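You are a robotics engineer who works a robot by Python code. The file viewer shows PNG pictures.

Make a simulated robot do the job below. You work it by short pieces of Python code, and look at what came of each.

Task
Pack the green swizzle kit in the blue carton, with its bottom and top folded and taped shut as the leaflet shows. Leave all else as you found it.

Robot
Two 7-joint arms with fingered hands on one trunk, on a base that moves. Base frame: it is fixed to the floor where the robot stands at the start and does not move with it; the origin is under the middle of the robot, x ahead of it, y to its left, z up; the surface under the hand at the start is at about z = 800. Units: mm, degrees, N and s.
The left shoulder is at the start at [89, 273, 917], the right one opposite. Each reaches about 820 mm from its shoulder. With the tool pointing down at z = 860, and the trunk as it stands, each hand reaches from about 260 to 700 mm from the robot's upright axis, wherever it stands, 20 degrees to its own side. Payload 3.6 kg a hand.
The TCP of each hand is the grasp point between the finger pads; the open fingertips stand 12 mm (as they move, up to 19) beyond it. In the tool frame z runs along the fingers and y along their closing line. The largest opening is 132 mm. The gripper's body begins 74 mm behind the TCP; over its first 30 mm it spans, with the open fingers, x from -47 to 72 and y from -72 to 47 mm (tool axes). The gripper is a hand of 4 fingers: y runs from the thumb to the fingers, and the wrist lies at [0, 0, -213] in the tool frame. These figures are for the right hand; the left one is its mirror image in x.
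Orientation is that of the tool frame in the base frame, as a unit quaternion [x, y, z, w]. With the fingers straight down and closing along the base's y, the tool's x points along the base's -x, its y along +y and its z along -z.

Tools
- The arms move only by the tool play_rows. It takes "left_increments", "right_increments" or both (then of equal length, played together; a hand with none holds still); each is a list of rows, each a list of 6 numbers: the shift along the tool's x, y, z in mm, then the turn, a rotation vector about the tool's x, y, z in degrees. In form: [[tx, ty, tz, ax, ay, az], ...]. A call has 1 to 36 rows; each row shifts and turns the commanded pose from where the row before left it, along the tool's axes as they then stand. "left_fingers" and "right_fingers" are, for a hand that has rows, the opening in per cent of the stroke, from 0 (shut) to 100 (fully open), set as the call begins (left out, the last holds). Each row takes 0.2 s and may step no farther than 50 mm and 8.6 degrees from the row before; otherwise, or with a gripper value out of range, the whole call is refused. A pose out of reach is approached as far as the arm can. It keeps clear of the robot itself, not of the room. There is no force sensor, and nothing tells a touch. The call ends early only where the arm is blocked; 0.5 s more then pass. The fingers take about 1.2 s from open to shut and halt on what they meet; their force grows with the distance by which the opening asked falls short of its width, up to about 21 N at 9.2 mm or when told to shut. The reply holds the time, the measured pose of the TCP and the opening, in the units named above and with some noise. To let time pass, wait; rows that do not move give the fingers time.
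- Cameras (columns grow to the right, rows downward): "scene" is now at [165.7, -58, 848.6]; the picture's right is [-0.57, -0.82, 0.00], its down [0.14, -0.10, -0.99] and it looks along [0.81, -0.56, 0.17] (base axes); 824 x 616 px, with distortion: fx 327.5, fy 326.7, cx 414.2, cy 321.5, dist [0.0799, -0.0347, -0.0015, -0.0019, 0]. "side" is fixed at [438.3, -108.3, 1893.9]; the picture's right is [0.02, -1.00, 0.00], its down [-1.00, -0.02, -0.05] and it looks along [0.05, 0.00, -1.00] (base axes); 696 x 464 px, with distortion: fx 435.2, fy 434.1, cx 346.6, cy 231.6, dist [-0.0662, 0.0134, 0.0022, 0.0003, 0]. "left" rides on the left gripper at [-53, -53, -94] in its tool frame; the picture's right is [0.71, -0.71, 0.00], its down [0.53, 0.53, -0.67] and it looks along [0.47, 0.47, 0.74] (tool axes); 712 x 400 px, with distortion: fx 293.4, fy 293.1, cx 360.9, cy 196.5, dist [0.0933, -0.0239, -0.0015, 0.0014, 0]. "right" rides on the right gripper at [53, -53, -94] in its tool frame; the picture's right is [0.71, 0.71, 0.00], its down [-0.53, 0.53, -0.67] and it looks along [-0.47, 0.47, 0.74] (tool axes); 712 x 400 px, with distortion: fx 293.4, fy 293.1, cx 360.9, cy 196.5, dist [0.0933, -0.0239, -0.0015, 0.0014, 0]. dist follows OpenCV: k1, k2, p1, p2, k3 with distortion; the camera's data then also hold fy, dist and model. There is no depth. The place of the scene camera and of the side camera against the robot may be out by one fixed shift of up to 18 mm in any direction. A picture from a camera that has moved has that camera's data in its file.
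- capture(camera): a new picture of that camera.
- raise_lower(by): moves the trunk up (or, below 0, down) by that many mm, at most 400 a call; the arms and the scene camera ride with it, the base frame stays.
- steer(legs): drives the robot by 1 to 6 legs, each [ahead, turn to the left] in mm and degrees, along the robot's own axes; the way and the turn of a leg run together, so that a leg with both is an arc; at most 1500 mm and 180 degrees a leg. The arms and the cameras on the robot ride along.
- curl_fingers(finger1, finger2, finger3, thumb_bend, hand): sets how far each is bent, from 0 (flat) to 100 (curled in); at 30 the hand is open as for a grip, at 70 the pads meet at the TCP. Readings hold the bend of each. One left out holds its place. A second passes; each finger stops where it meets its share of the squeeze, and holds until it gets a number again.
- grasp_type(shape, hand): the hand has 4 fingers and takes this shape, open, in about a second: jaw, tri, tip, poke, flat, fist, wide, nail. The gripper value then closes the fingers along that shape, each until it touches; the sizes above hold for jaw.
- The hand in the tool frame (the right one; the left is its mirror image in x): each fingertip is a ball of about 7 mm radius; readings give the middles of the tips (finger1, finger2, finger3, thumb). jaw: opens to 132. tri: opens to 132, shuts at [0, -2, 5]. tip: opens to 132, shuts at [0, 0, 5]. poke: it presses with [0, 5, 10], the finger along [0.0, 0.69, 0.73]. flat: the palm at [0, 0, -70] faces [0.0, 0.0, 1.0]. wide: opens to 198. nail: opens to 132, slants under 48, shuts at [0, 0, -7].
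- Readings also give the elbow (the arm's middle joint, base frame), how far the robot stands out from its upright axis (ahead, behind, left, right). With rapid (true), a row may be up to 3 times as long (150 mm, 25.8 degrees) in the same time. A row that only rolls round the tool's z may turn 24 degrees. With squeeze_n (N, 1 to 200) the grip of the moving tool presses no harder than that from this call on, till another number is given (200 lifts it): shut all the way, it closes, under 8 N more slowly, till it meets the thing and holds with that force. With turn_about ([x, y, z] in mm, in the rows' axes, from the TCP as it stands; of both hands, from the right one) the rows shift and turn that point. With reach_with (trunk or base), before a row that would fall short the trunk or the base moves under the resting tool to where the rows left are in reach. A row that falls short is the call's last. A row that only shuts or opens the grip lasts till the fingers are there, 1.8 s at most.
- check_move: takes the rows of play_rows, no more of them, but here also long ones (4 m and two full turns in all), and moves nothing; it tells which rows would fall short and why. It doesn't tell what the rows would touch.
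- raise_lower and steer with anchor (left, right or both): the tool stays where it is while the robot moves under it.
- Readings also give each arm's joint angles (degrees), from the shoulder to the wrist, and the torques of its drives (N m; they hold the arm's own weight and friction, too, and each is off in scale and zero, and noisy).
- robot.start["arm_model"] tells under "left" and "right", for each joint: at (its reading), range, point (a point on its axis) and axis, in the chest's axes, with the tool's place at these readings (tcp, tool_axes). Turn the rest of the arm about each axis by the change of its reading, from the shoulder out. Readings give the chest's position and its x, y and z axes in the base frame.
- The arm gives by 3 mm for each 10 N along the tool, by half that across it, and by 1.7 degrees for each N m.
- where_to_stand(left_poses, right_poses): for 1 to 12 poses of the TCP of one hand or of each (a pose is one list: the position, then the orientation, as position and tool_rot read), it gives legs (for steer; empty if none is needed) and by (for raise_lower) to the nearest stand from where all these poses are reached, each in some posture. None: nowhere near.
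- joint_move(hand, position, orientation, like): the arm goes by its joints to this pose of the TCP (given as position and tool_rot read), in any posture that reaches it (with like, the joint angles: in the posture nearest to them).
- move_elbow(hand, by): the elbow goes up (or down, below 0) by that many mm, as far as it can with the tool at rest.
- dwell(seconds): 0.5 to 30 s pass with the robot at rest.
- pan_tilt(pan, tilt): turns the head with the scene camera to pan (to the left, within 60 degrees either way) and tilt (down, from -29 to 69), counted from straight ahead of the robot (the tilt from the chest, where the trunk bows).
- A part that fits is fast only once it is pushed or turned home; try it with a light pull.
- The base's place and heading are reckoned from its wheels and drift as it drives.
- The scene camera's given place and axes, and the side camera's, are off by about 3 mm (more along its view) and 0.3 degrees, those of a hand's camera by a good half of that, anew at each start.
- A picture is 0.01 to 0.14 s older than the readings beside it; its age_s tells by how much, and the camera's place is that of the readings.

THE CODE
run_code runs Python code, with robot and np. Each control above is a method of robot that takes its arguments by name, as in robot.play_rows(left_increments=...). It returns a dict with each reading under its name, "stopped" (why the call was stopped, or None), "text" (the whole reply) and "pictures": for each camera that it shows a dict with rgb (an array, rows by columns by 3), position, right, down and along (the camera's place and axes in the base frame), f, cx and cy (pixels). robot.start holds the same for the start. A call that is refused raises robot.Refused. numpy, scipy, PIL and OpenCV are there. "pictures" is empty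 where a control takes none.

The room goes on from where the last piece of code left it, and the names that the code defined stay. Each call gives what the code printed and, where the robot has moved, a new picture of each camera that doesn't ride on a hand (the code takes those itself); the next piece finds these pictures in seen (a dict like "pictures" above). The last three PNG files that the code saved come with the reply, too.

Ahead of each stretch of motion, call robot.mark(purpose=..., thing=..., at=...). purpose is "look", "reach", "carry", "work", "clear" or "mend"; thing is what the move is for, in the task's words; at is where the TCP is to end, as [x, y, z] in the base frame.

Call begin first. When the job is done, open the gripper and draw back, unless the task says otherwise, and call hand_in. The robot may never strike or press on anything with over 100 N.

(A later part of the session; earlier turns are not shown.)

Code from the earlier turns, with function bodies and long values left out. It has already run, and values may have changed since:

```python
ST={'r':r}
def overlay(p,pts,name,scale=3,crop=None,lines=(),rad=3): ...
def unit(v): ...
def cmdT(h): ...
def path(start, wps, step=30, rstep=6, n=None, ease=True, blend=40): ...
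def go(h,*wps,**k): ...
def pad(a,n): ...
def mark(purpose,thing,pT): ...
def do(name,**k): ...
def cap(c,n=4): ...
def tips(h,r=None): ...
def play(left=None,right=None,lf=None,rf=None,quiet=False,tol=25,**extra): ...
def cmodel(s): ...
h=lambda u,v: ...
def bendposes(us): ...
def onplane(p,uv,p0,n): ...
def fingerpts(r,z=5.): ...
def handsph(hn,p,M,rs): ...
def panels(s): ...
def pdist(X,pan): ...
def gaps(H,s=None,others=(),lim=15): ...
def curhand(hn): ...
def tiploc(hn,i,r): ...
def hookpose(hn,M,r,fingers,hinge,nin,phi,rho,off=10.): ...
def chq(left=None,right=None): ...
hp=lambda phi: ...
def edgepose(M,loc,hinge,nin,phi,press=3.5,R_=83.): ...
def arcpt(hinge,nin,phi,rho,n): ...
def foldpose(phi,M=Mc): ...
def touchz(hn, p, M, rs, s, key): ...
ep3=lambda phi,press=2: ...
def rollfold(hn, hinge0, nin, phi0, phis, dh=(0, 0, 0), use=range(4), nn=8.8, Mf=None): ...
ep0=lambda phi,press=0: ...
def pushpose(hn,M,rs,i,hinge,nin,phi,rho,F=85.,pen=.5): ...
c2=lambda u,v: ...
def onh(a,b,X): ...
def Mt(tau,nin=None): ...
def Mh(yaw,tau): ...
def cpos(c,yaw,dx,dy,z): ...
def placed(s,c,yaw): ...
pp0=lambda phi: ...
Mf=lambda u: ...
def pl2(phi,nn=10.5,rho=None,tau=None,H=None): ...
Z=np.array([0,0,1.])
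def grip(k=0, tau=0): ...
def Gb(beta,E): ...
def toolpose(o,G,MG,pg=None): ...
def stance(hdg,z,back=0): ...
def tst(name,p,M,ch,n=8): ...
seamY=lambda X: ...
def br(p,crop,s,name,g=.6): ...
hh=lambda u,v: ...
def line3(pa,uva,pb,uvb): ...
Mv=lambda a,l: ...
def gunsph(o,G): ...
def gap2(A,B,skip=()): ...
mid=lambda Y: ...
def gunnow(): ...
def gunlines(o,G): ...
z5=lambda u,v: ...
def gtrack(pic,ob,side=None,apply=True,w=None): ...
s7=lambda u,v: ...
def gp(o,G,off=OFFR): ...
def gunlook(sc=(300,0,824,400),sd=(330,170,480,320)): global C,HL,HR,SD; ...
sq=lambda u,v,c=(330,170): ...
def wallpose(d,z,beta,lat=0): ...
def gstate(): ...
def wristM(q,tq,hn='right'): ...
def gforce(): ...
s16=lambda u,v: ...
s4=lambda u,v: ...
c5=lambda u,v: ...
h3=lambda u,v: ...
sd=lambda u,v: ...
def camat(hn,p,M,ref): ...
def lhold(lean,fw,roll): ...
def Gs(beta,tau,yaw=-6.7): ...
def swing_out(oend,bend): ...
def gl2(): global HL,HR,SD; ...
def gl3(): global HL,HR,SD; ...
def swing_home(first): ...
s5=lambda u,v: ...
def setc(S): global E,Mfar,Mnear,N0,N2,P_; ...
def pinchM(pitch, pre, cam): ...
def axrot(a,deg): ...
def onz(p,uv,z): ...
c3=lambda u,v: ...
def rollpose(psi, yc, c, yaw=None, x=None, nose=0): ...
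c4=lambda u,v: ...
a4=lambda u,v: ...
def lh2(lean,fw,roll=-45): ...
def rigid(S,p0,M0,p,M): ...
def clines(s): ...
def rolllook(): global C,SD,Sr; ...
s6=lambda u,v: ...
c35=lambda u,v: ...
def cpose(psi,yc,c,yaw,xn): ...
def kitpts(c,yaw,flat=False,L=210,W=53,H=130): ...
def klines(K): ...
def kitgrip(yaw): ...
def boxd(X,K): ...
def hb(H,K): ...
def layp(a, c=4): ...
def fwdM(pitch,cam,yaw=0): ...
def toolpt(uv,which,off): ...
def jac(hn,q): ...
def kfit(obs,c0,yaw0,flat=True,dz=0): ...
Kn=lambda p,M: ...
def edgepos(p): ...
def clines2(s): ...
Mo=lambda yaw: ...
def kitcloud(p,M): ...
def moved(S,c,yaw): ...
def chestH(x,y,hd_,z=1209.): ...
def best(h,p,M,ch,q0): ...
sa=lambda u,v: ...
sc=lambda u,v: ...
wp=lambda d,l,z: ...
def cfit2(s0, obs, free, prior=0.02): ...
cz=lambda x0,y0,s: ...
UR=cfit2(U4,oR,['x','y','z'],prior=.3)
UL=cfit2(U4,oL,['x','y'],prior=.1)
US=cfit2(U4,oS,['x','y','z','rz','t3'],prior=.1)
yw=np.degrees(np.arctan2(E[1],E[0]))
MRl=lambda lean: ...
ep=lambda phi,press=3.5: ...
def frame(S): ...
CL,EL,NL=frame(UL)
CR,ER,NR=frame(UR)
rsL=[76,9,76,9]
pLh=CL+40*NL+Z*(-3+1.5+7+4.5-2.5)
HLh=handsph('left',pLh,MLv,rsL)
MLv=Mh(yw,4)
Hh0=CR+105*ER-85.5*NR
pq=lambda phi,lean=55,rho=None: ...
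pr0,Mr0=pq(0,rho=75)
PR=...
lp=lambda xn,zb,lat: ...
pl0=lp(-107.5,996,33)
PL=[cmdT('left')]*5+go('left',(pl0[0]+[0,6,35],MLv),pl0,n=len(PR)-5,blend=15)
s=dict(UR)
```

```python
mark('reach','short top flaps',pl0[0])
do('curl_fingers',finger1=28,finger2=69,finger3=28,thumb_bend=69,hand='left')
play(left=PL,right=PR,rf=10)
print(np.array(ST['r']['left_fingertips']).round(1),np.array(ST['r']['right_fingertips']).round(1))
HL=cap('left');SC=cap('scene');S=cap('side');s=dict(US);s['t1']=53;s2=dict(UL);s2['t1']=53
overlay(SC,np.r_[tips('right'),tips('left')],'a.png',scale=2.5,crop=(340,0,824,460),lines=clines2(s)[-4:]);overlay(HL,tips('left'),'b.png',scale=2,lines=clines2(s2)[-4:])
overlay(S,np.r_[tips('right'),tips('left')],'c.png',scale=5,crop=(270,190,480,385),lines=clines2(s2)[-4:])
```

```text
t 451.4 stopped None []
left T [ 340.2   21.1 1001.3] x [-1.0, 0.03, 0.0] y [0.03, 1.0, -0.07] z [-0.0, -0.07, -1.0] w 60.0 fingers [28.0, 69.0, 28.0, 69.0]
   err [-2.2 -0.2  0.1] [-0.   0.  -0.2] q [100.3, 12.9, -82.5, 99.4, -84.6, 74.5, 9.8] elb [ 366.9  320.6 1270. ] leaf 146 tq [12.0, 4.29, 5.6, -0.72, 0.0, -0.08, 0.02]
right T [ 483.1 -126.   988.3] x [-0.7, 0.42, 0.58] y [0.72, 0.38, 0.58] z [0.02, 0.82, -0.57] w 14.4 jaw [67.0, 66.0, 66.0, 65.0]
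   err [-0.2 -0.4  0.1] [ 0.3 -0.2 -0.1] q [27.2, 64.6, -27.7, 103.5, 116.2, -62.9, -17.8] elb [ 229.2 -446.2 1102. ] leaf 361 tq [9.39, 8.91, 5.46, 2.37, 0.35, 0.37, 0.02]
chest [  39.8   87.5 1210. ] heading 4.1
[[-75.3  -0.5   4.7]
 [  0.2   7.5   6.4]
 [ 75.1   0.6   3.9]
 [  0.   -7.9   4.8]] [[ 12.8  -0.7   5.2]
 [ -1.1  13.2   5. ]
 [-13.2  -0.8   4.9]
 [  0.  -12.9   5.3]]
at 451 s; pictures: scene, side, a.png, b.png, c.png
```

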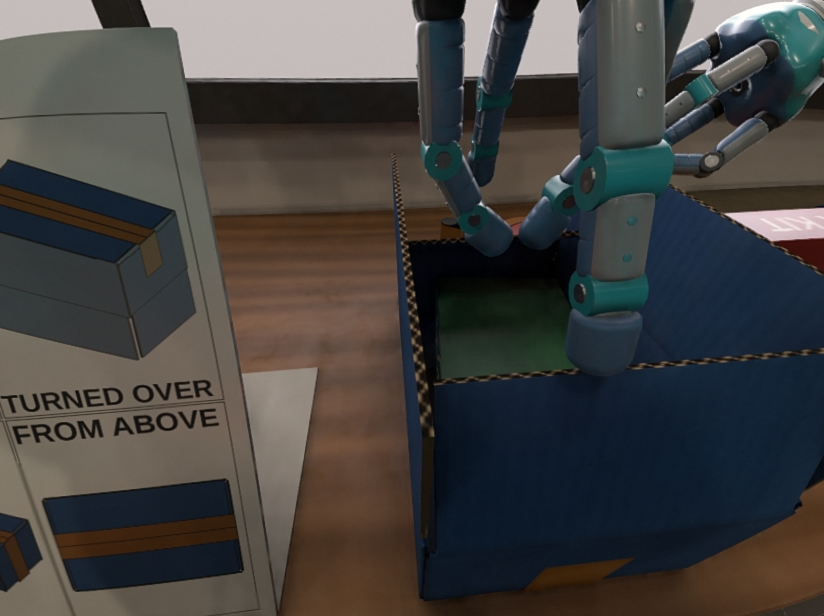

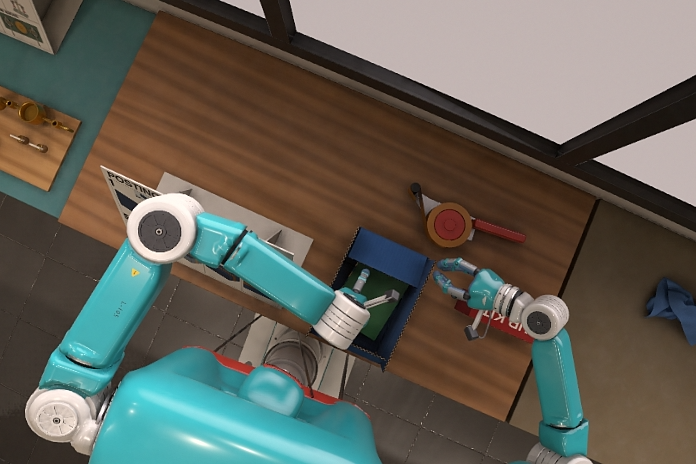

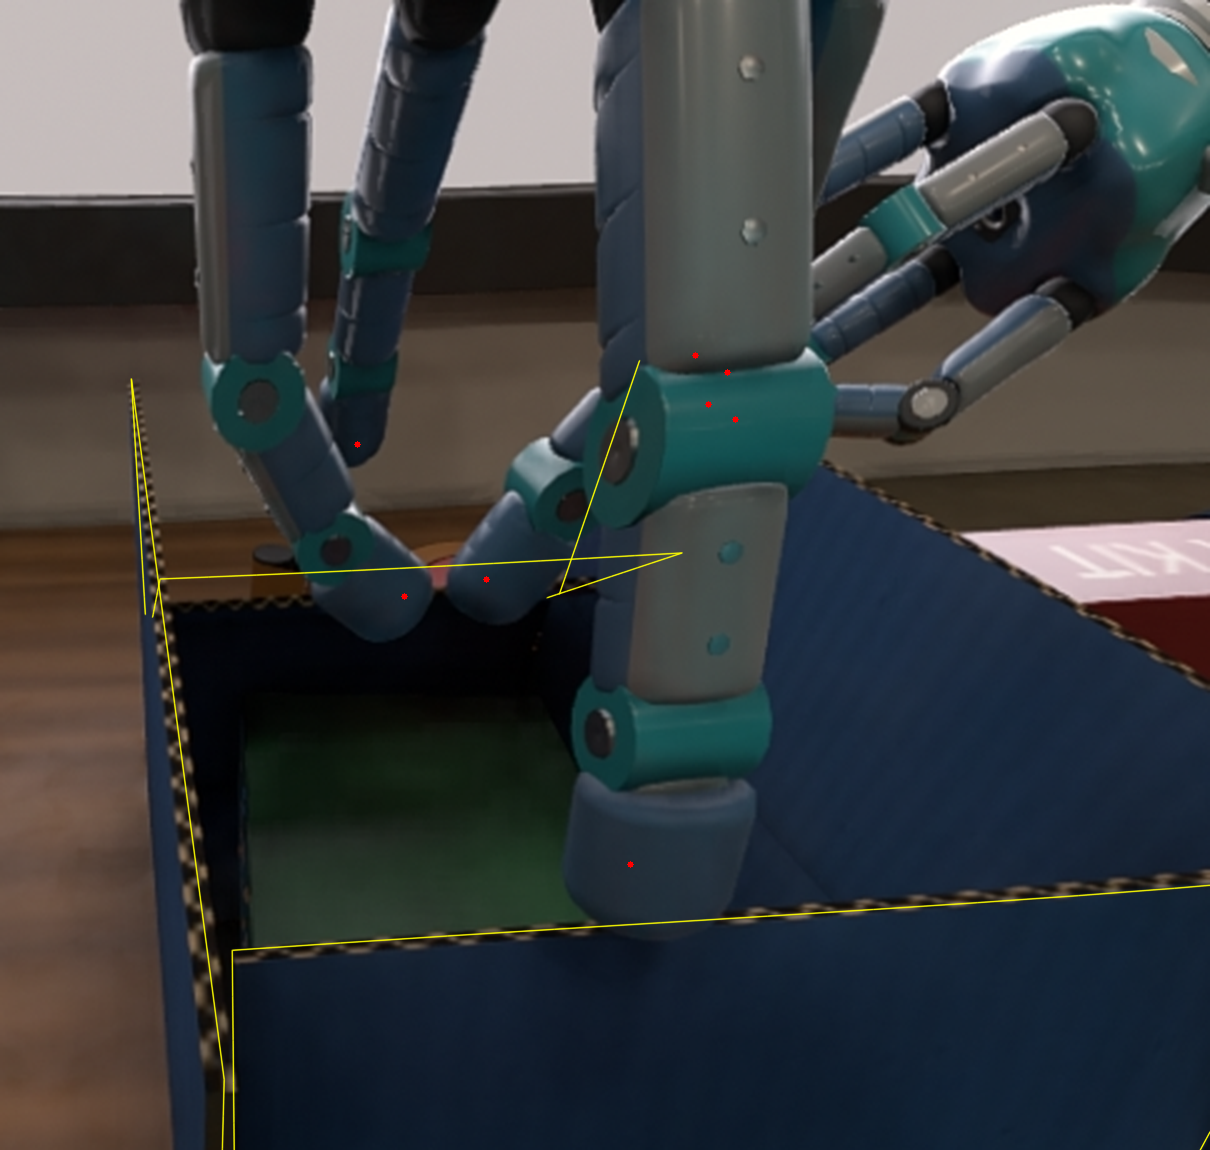

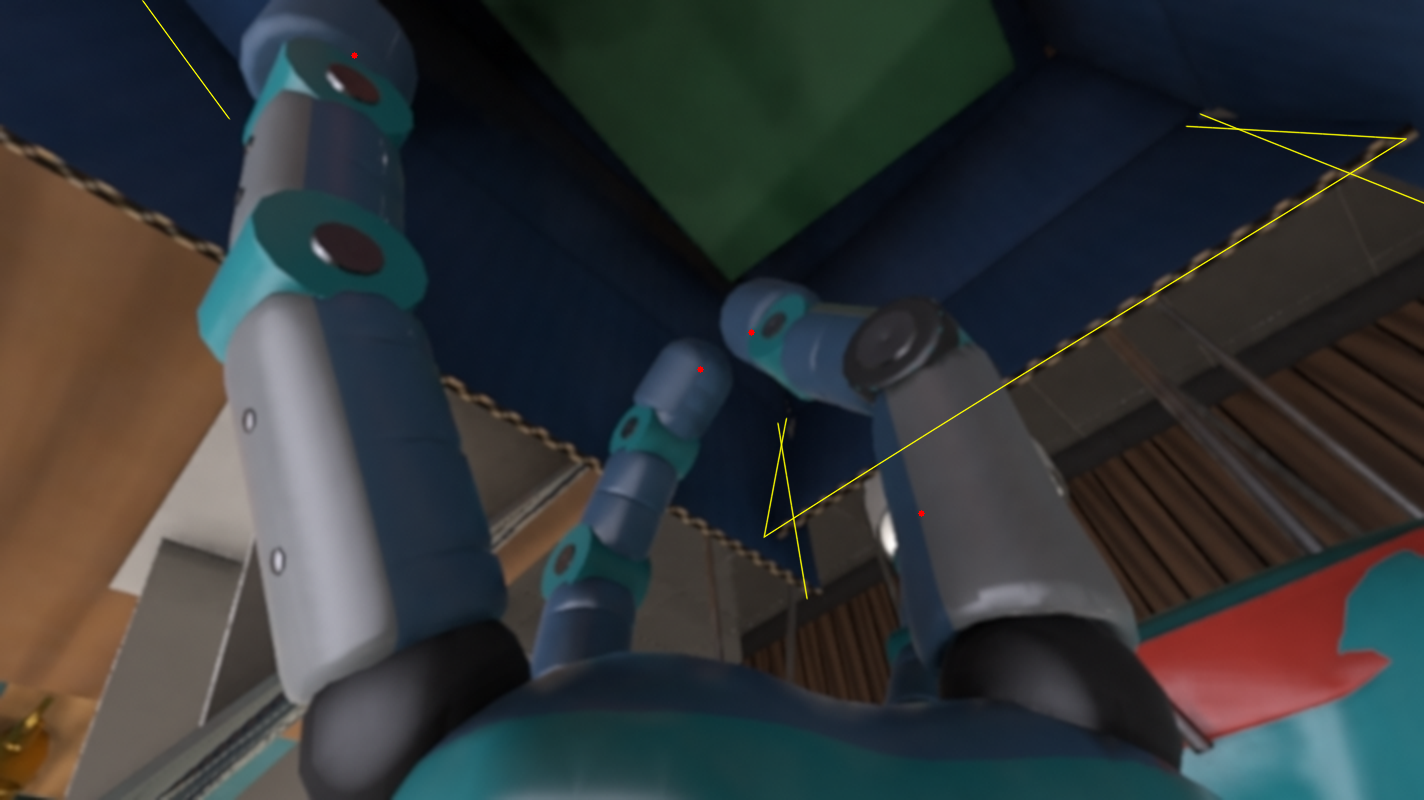

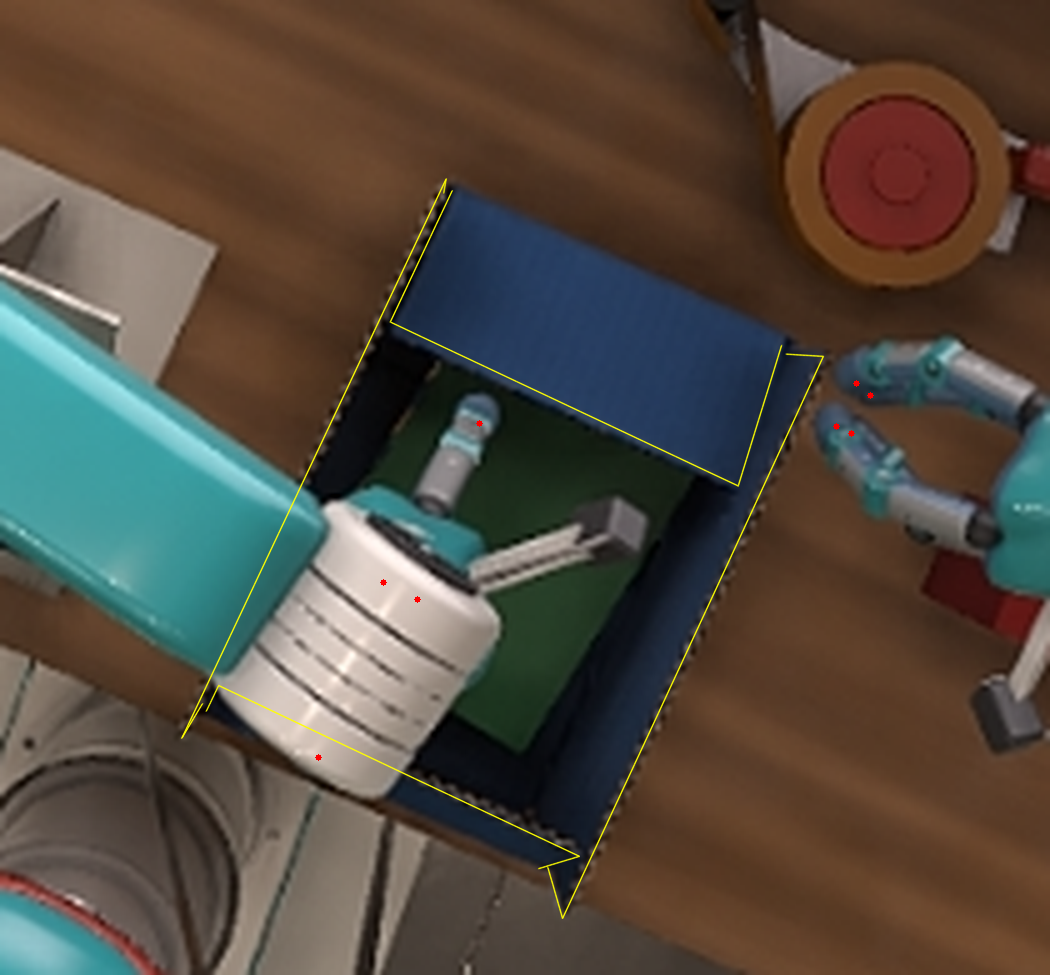

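```python
PL=[lp(-106,986,33),lp(-99,983.5,33),lp(-90,978,33),lp(-81,969,34),lp(-76,955,35),lp(-75,938,36),lp(-75,921,37),lp(-75,909,38),lp(-75,904,38)]
assert chq(left=PL).startswith('every')
mark('work','short top flaps',PL[-1][0]);play(left=PL)
print(tips('left').round(1))
HL=cap('left');SC=cap('scene');S=cap('side');HR=cap('right');s=dict(US);s['t1']=s['t3']=93;s2=dict(UL);s2['t1']=s2['t3']=93
overlay(SC,tips('left'),'a.png',scale=2.2,crop=(340,60,824,616),lines=clines2(s)[-4:]);overlay(HR,tips('right'),'b.png',scale=2,lines=clines2(UR)[-4:-3])
overlay(S,np.r_[tips('right'),tips('left')],'c.png',scale=5,crop=(270,190,480,385),lines=clines2(s2)[-4:])
```

```text
t 453.6 stopped None []
left T [375.2  23.6 912.4] x [-1.0, 0.03, 0.0] y [0.03, 1.0, -0.07] z [-0.0, -0.07, -1.0] w 59.0 fingers [29.0, 70.0, 30.0, 69.0]
   err [ 0.1 -1.8  3.2] [ 0.1  0.1 -0.2] q [91.7, 9.0, -90.5, 90.1, -91.8, 68.3, 3.2] elb [ 371.4  317.  1212.8] leaf 96 tq [9.96, 2.76, 2.75, 0.13, 0.03, 0.23, 0.06]
chest [  39.6   87.4 1210. ] heading 4.1
[[448.6  21.  906.8]
 [374.8  31.  906.9]
 [302.6  25.5 907.8]
 [374.9  15.4 908.1]]
at 454 s; pictures: scene, side, a.png, b.png, c.png
```

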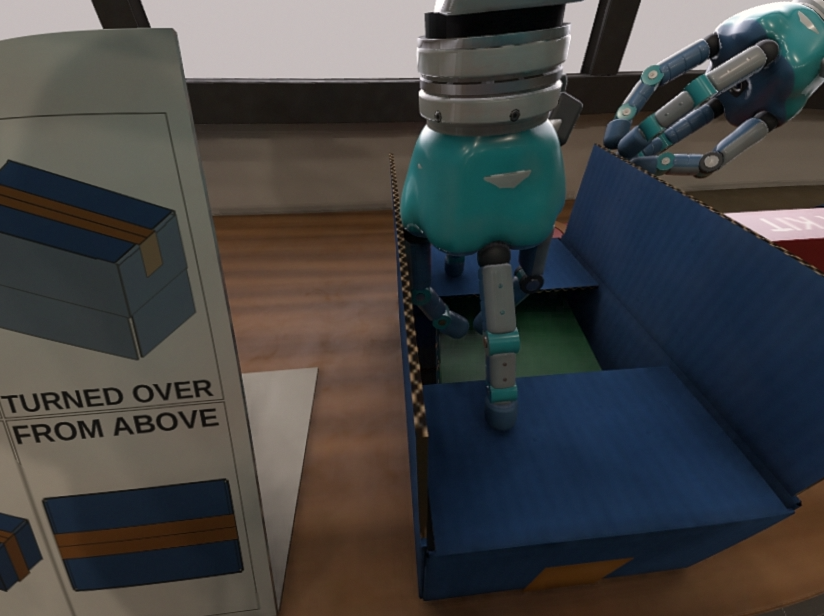

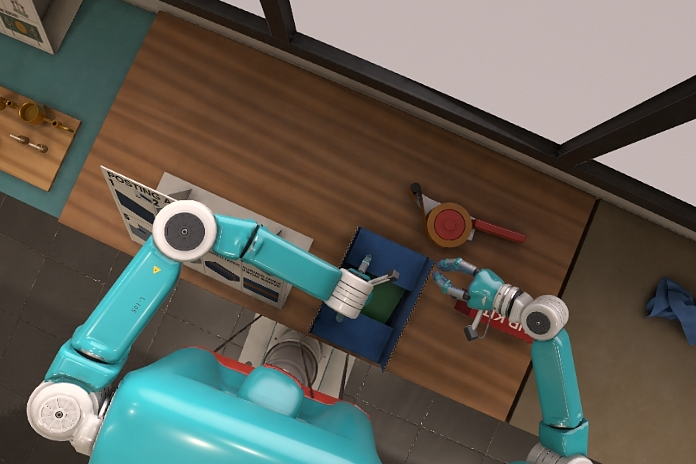

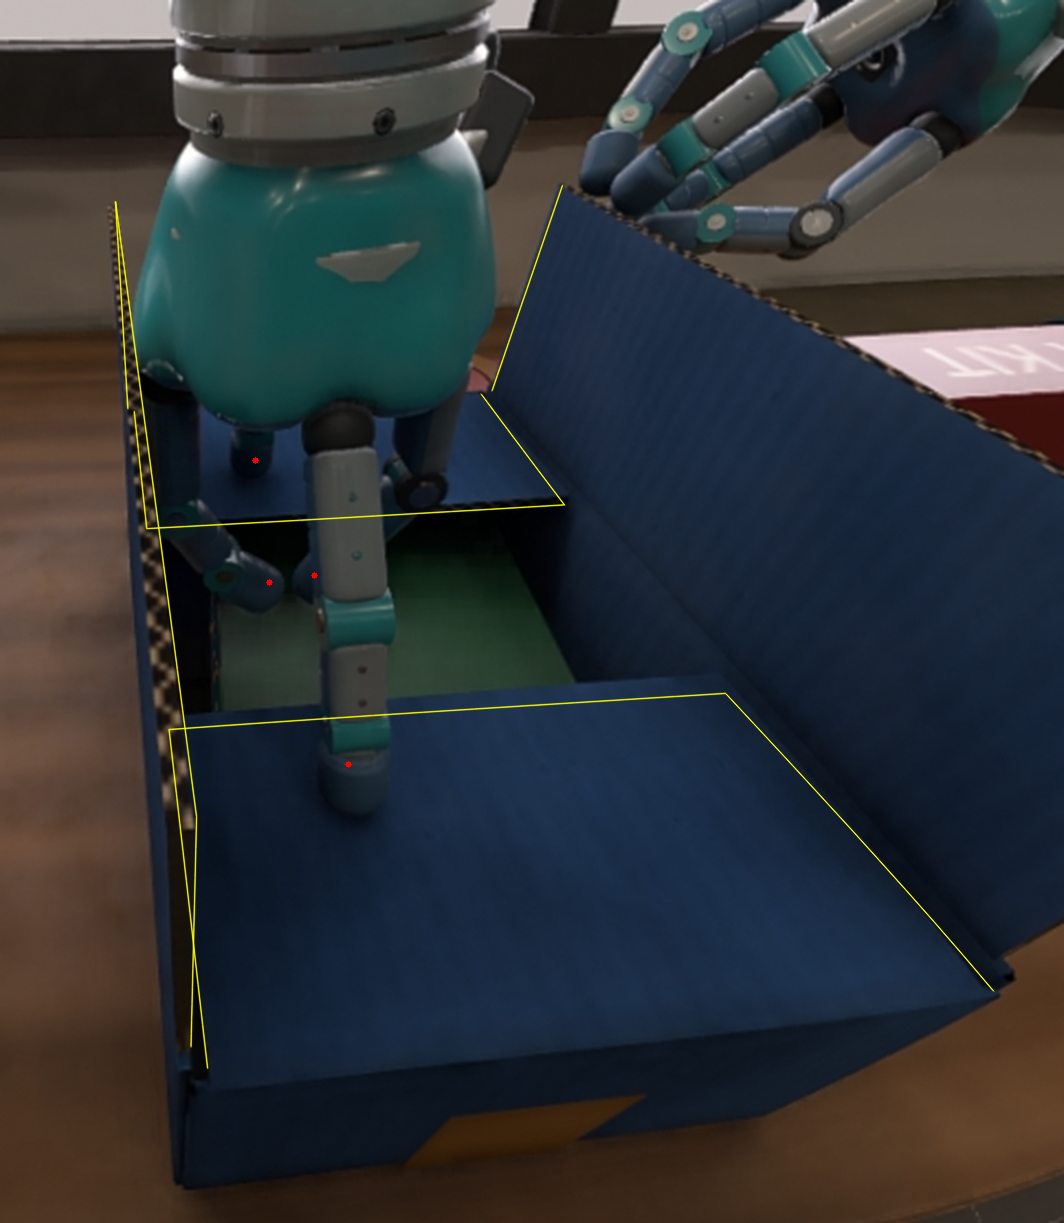

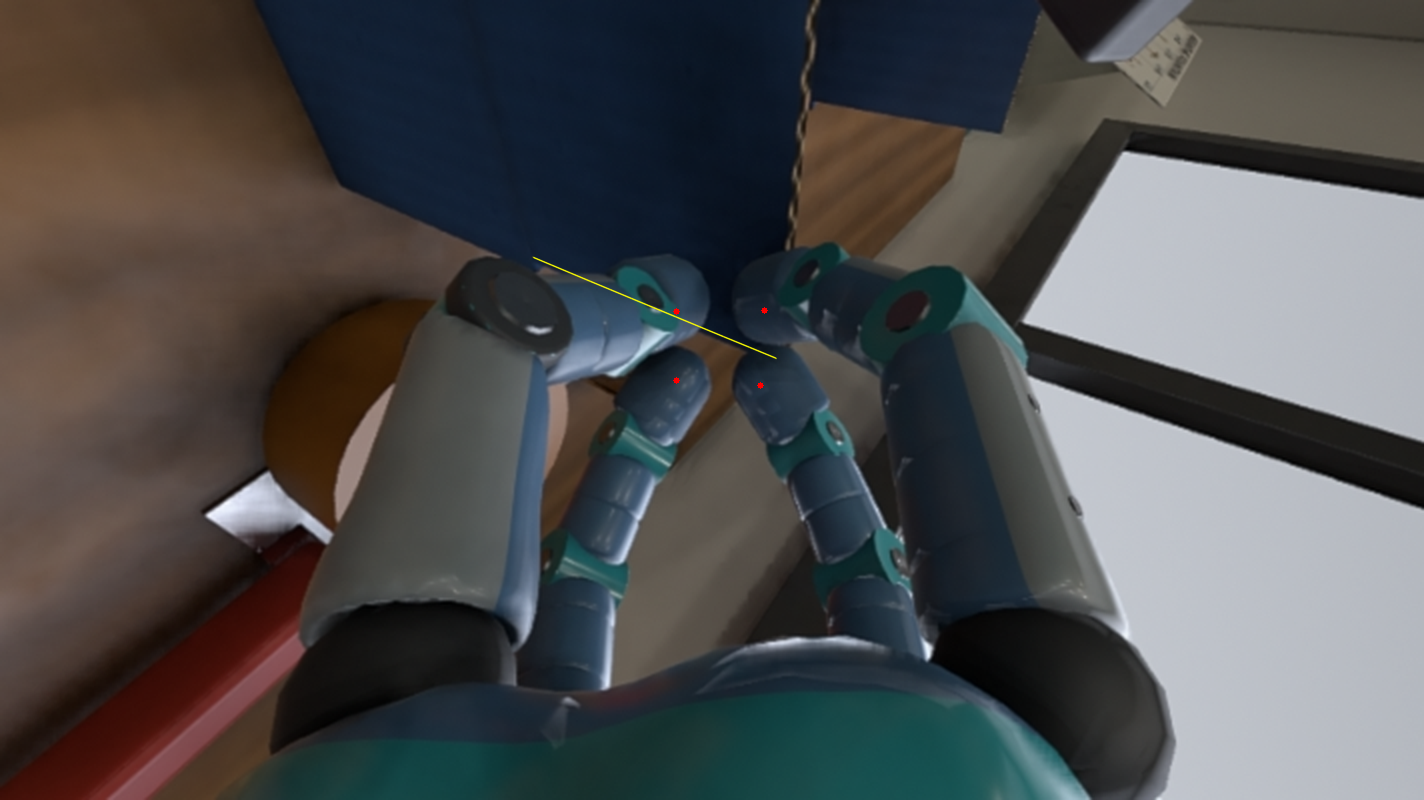

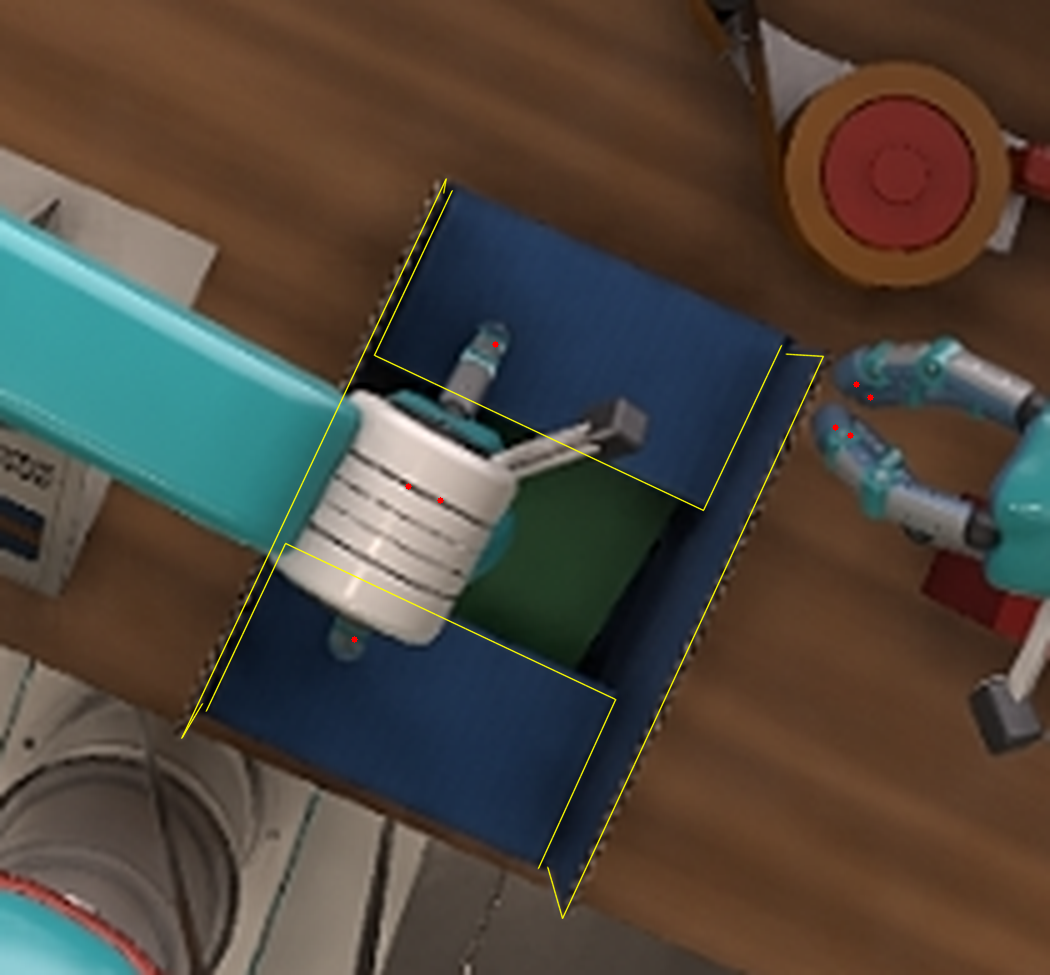

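```python
def onx(p,uv,X):
    a=onz(p,uv,800.);o=np.array(p['position']);return o+(a-o)*(X-o[0])/(a[0]-o[0])
a_=cz(340,60,2.2)
for nm,uv in (('thumb knuckle centre',a_(427,490)),('outer',a_(448,490)),('thumb tip',a_(312,578)),('f2 tip',a_(262,590))):
    q=onx(SC,uv,367 if 'cent' in nm else 375);print(nm,q.round(1),'dist to right hinge',np.hypot((q-CL)@NL+85.5,q[2]-904.5).round(1))
PR=[pq(0,55,69)]+[pq(f,l,r_) for f,l,r_ in ((6,55,68),(15,55,68),(26,55,67),(38,55,67),(50,55,66),(62,54,65),(73,51,64),(83,48,63),(90,46,62),(93,45,62))]
PL=[lp(-75,901.5,40)]*len(PR)
print(chq(left=PL,right=PR),[p.round(0).tolist() for p,M in PR])
```

```text
thumb knuckle centre [367.  -10.5 946.6] dist to right hinge 97.0
outer [375.  -21.7 940.1] dist to right hinge 84.2
thumb tip [375.   16.1 907. ] dist to right hinge 114.1
f2 tip [375.   32.8 903. ] dist to right hinge 130.9
every row is in reach [[483.0, -122.0, 982.0], [483.0, -113.0, 983.0], [484.0, -99.0, 983.0], [484.0, -84.0, 979.0], [484.0, -68.0, 972.0], [485.0, -58.0, 963.0], [485.0, -49.0, 952.0], [485.0, -43.0, 941.0], [485.0, -40.0, 930.0], [485.0, -39.0, 922.0], [485.0, -38.0, 919.0]]
at 454 s; pictures: scene, side
```

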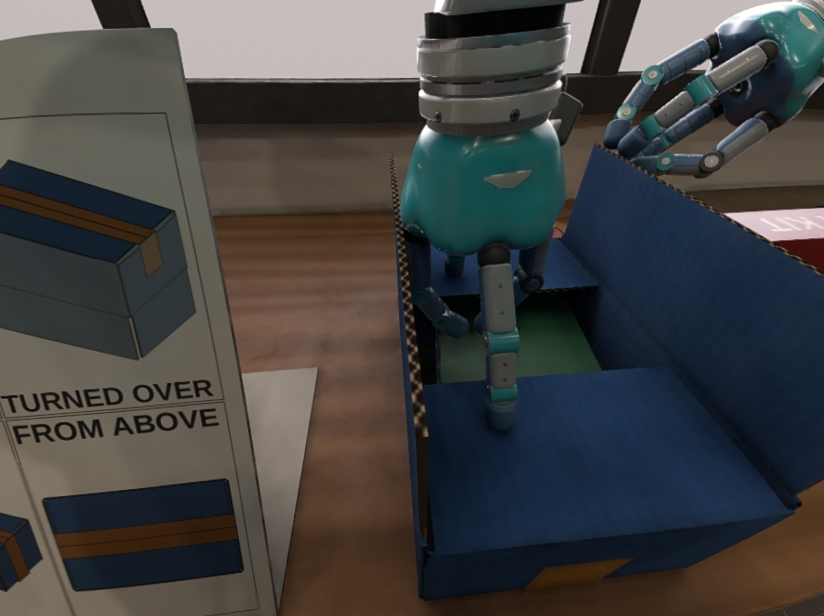

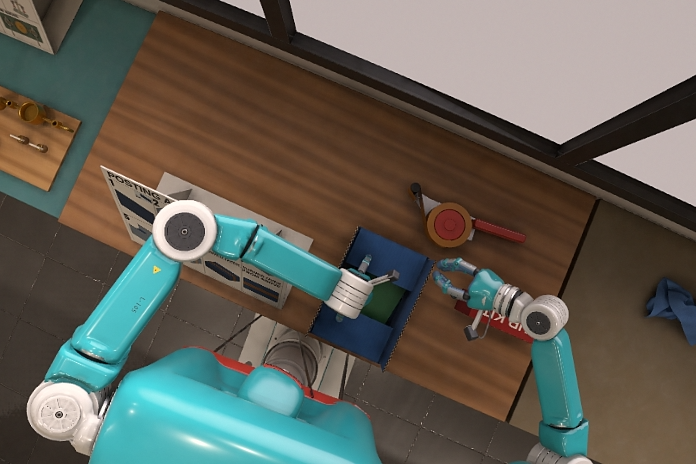

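```python
pl=lp(-75,902,39.5)[0]
PL=pad(go('left',(pl,Mh(yw,9)),n=3,ease=False),len(PR))
assert chq(left=PL,right=PR).startswith('every')
mark('work','right long top flap',PR[-1][0]);play(left=PL,right=PR)
print(tips('right').round(1))
HL=cap('left');SC=cap('scene');S=cap('side');HR=cap('right');s=dict(US);s['t1']=s['t3']=93;s['t0']=90;s2=dict(UL);s2['t1']=s2['t3']=93;s2['t0']=90
overlay(SC,tips('right'),'a.png',scale=2.2,crop=(340,60,824,616),lines=clines2(s)[-4:]);br(HR,(0,0,712,400),2,'b.png')
overlay(S,np.r_[tips('right'),tips('left')],'c.png',scale=5,crop=(270,190,480,385),lines=clines2(s2)[-4:])
```

```text
t 456.5 stopped None []
left T [372.6  26.7 909.1] x [-1.0, 0.03, 0.01] y [0.03, 0.99, -0.15] z [-0.01, -0.15, -0.99] w 62.2 fingers [26.0, 69.0, 29.0, 69.0]
   err [-2.4 -0.3  1.9] [ 0.4  0.3 -0.1] q [89.6, 12.3, -90.3, 93.9, -94.2, 64.2, 4.0] elb [ 370.7  335.  1203.3] leaf 86 tq [11.42, 3.69, 3.66, -1.08, -0.52, -0.09, 0.06]
right T [484.9 -36.  921.4] x [-0.7, 0.51, 0.5] y [0.72, 0.48, 0.5] z [0.02, 0.71, -0.7] w 12.5 jaw [66.0, 66.0, 67.0, 66.0]
   err [-0.3  2.   2.3] [ 0.2 -0.2  0.2] q [37.7, 53.8, -44.5, 104.2, 94.4, -57.0, -1.0] elb [ 282.7 -400.  1074.8] leaf 279 tq [8.08, 6.85, 3.2, 1.07, -0.35, -0.47, -0.04]
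chest [  37.5   86.3 1209.5] heading 4.1
[[475.6 -26.  923.8]
 [495.2 -26.6 924. ]
 [493.3 -38.1 911.6]
 [476.4 -37.9 912.2]]
at 457 s; pictures: scene, side, a.png, b.png, c.png
```

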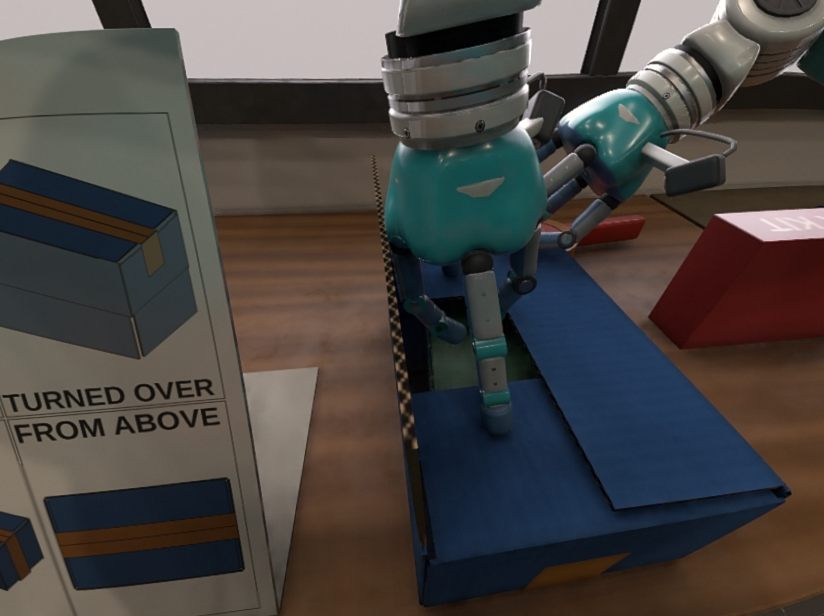

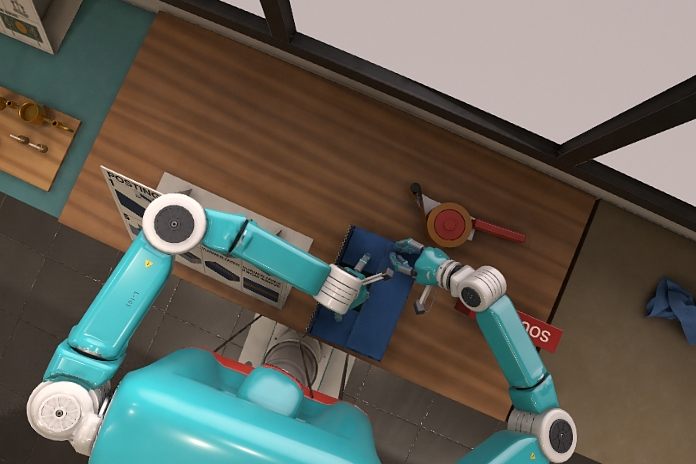

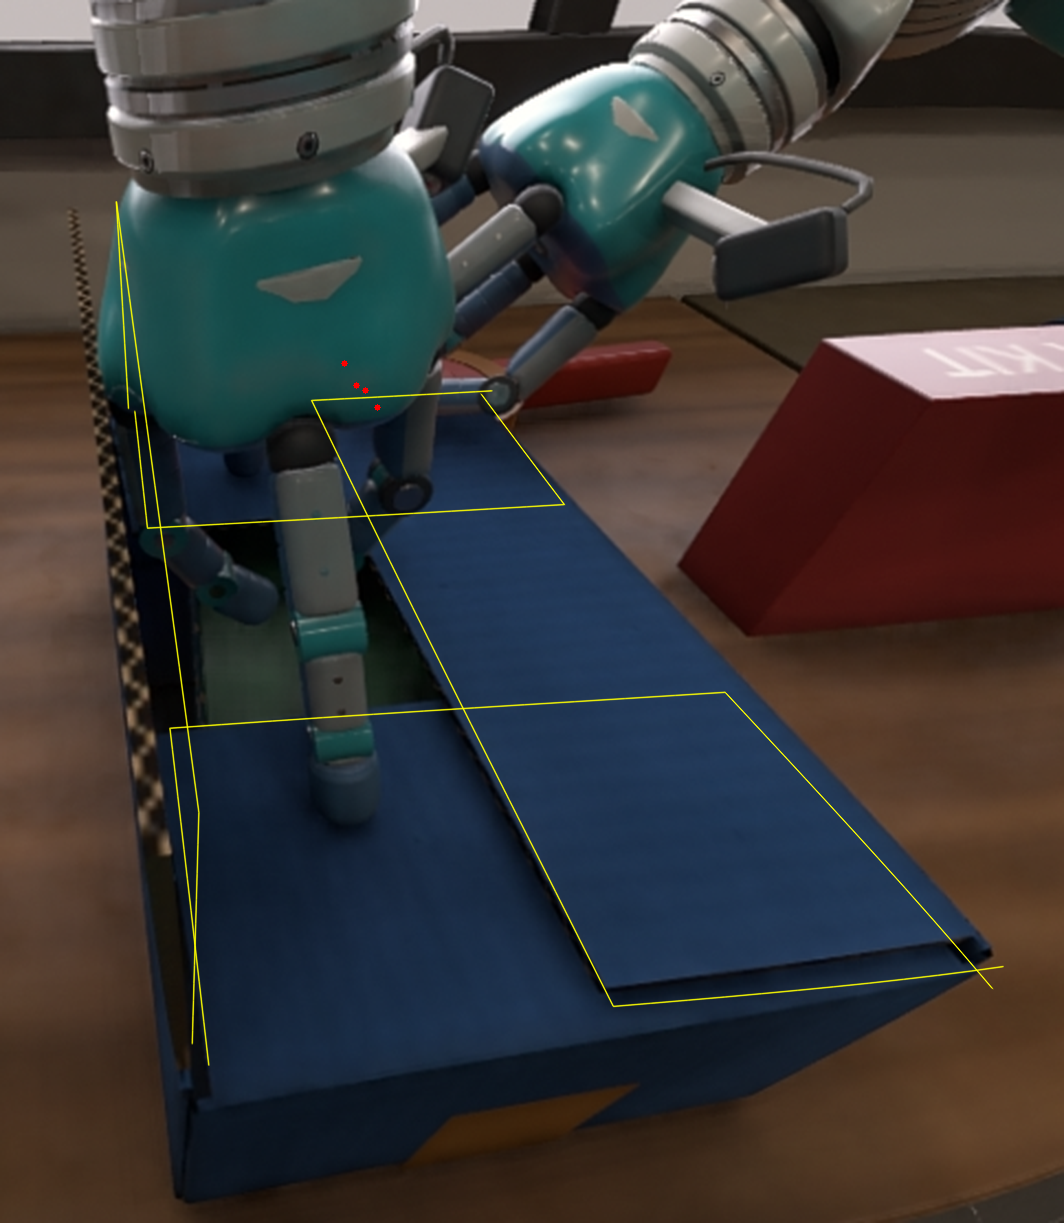

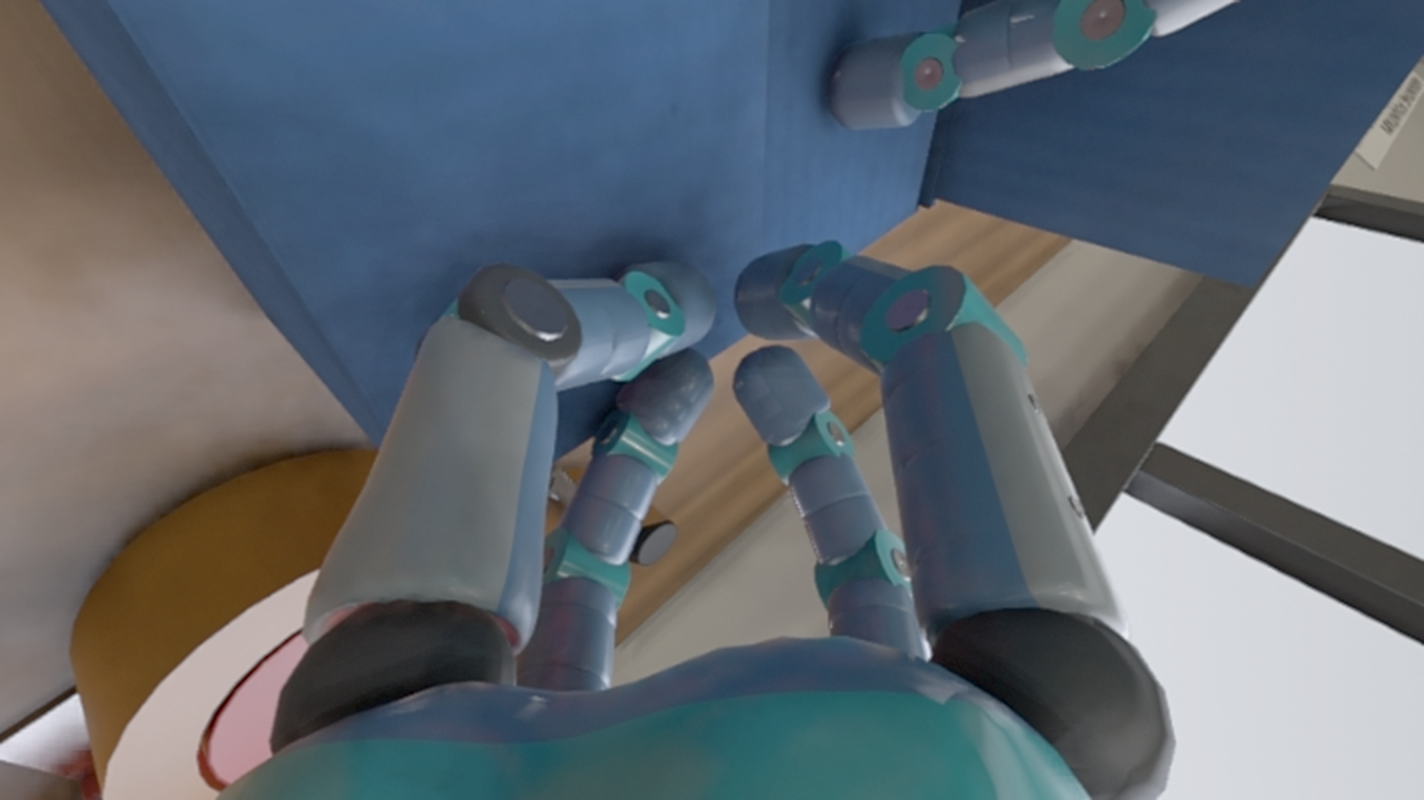

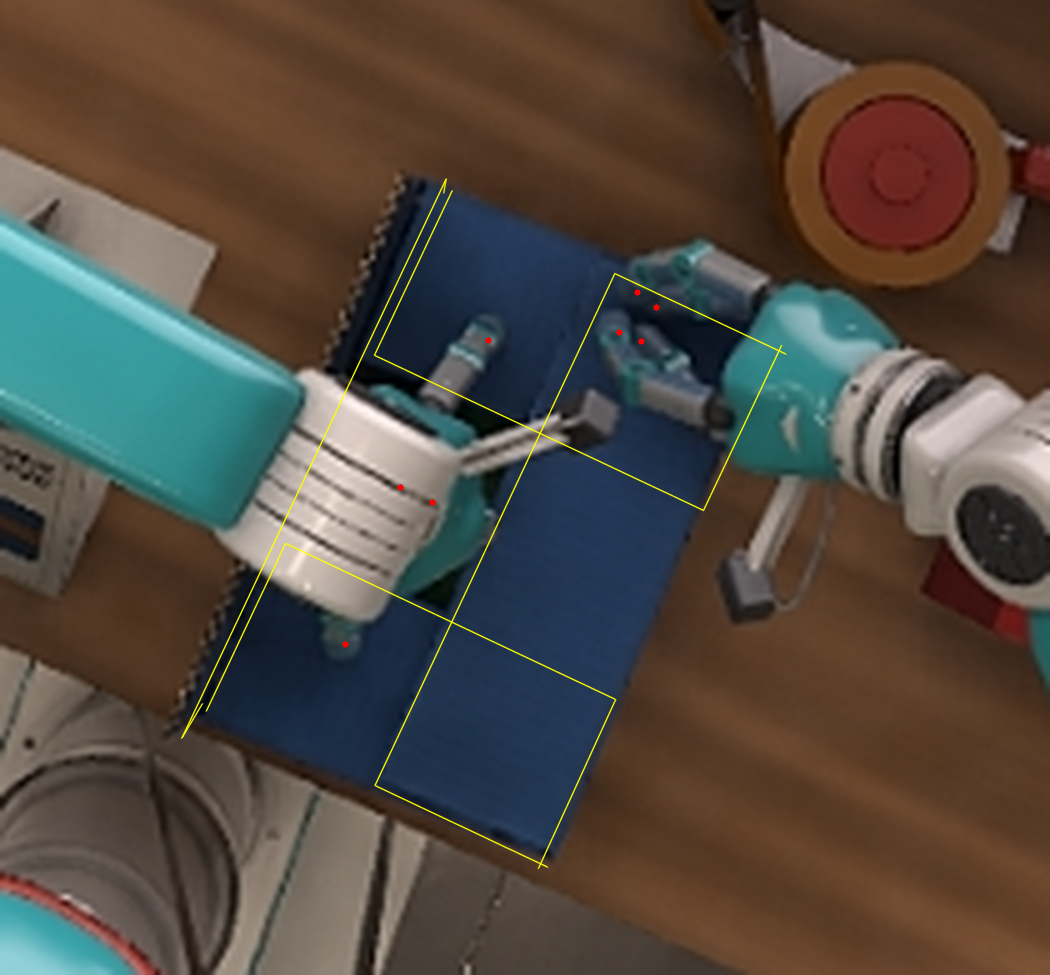

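```python
a_=cz(340,60,2.2);c_=cz(270,190,5)
s0_=dict(US);s0_.update(t0=90,t1=92,t3=92,t2=-10)
US2=cfit2(s0_,[(SC,'t0a',a_(606,990)),(SC,'t0ha',a_(966,941)),(SC,'Db',a_(184,1198)),(SC,'Ab',a_(753,1093)),(SC,'t2b',a_(160,846)),(SC,'t2a',a_(73,210)),(SC,'t3ha',a_(210,1100)),(S,'t2a',c_(403,176)),(S,'t2b',c_(172,730)),(S,'t0a',c_(370,780)),(S,'Ct',c_(428,178))],['x','y','rz','t0','t2'],prior=.05);setc(US2)
UL2=dict(US2);UL2['x']+=UL['x']-US['x'];UL2['y']+=UL['y']-US['y'];UL2['z']=UL['z']
UR2=dict(US2);UR2['x']+=UR['x']-US['x'];UR2['y']+=UR['y']-US['y'];UR2['z']=UR['z']
overlay(HL,tips('left'),'a.png',scale=2,lines=clines2(UL2));overlay(HR,tips('right'),'b.png',scale=2,lines=clines2(UR2))
CL,EL,NL=frame(UL2);yw=np.degrees(np.arctan2(EL[1],EL[0]));print(CL,yw)
```

```text
{'x': 244.8, 'y': -95.8, 'rz': 3.0, 't0': 89.2, 't2': -3.7}
res [('t0a', [1.1, 4.1]), ('t0ha', [5.5, 0.1]), ('Db', [-0.6, -3.3]), ('Ab', [-4.5, -0.1]), ('t2b', [0.4, -0.0]), ('t2a', [-2.5, -1.9]), ('t3ha', [-1.1, -6.4]), ('t2a', [-1.0, -0.1]), ('t2b', [-1.0, 3.9]), ('t0a', [0.9, 1.9]), ('Ct', [-3.5, 1.8])]
yaw 2.1 far [501.5  -0.9 905.5] near [241.7 -10.3 905.5]
[373.4  -4.  904.7] 2.069133444707054
at 457 s; pictures: a.png, b.png
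```

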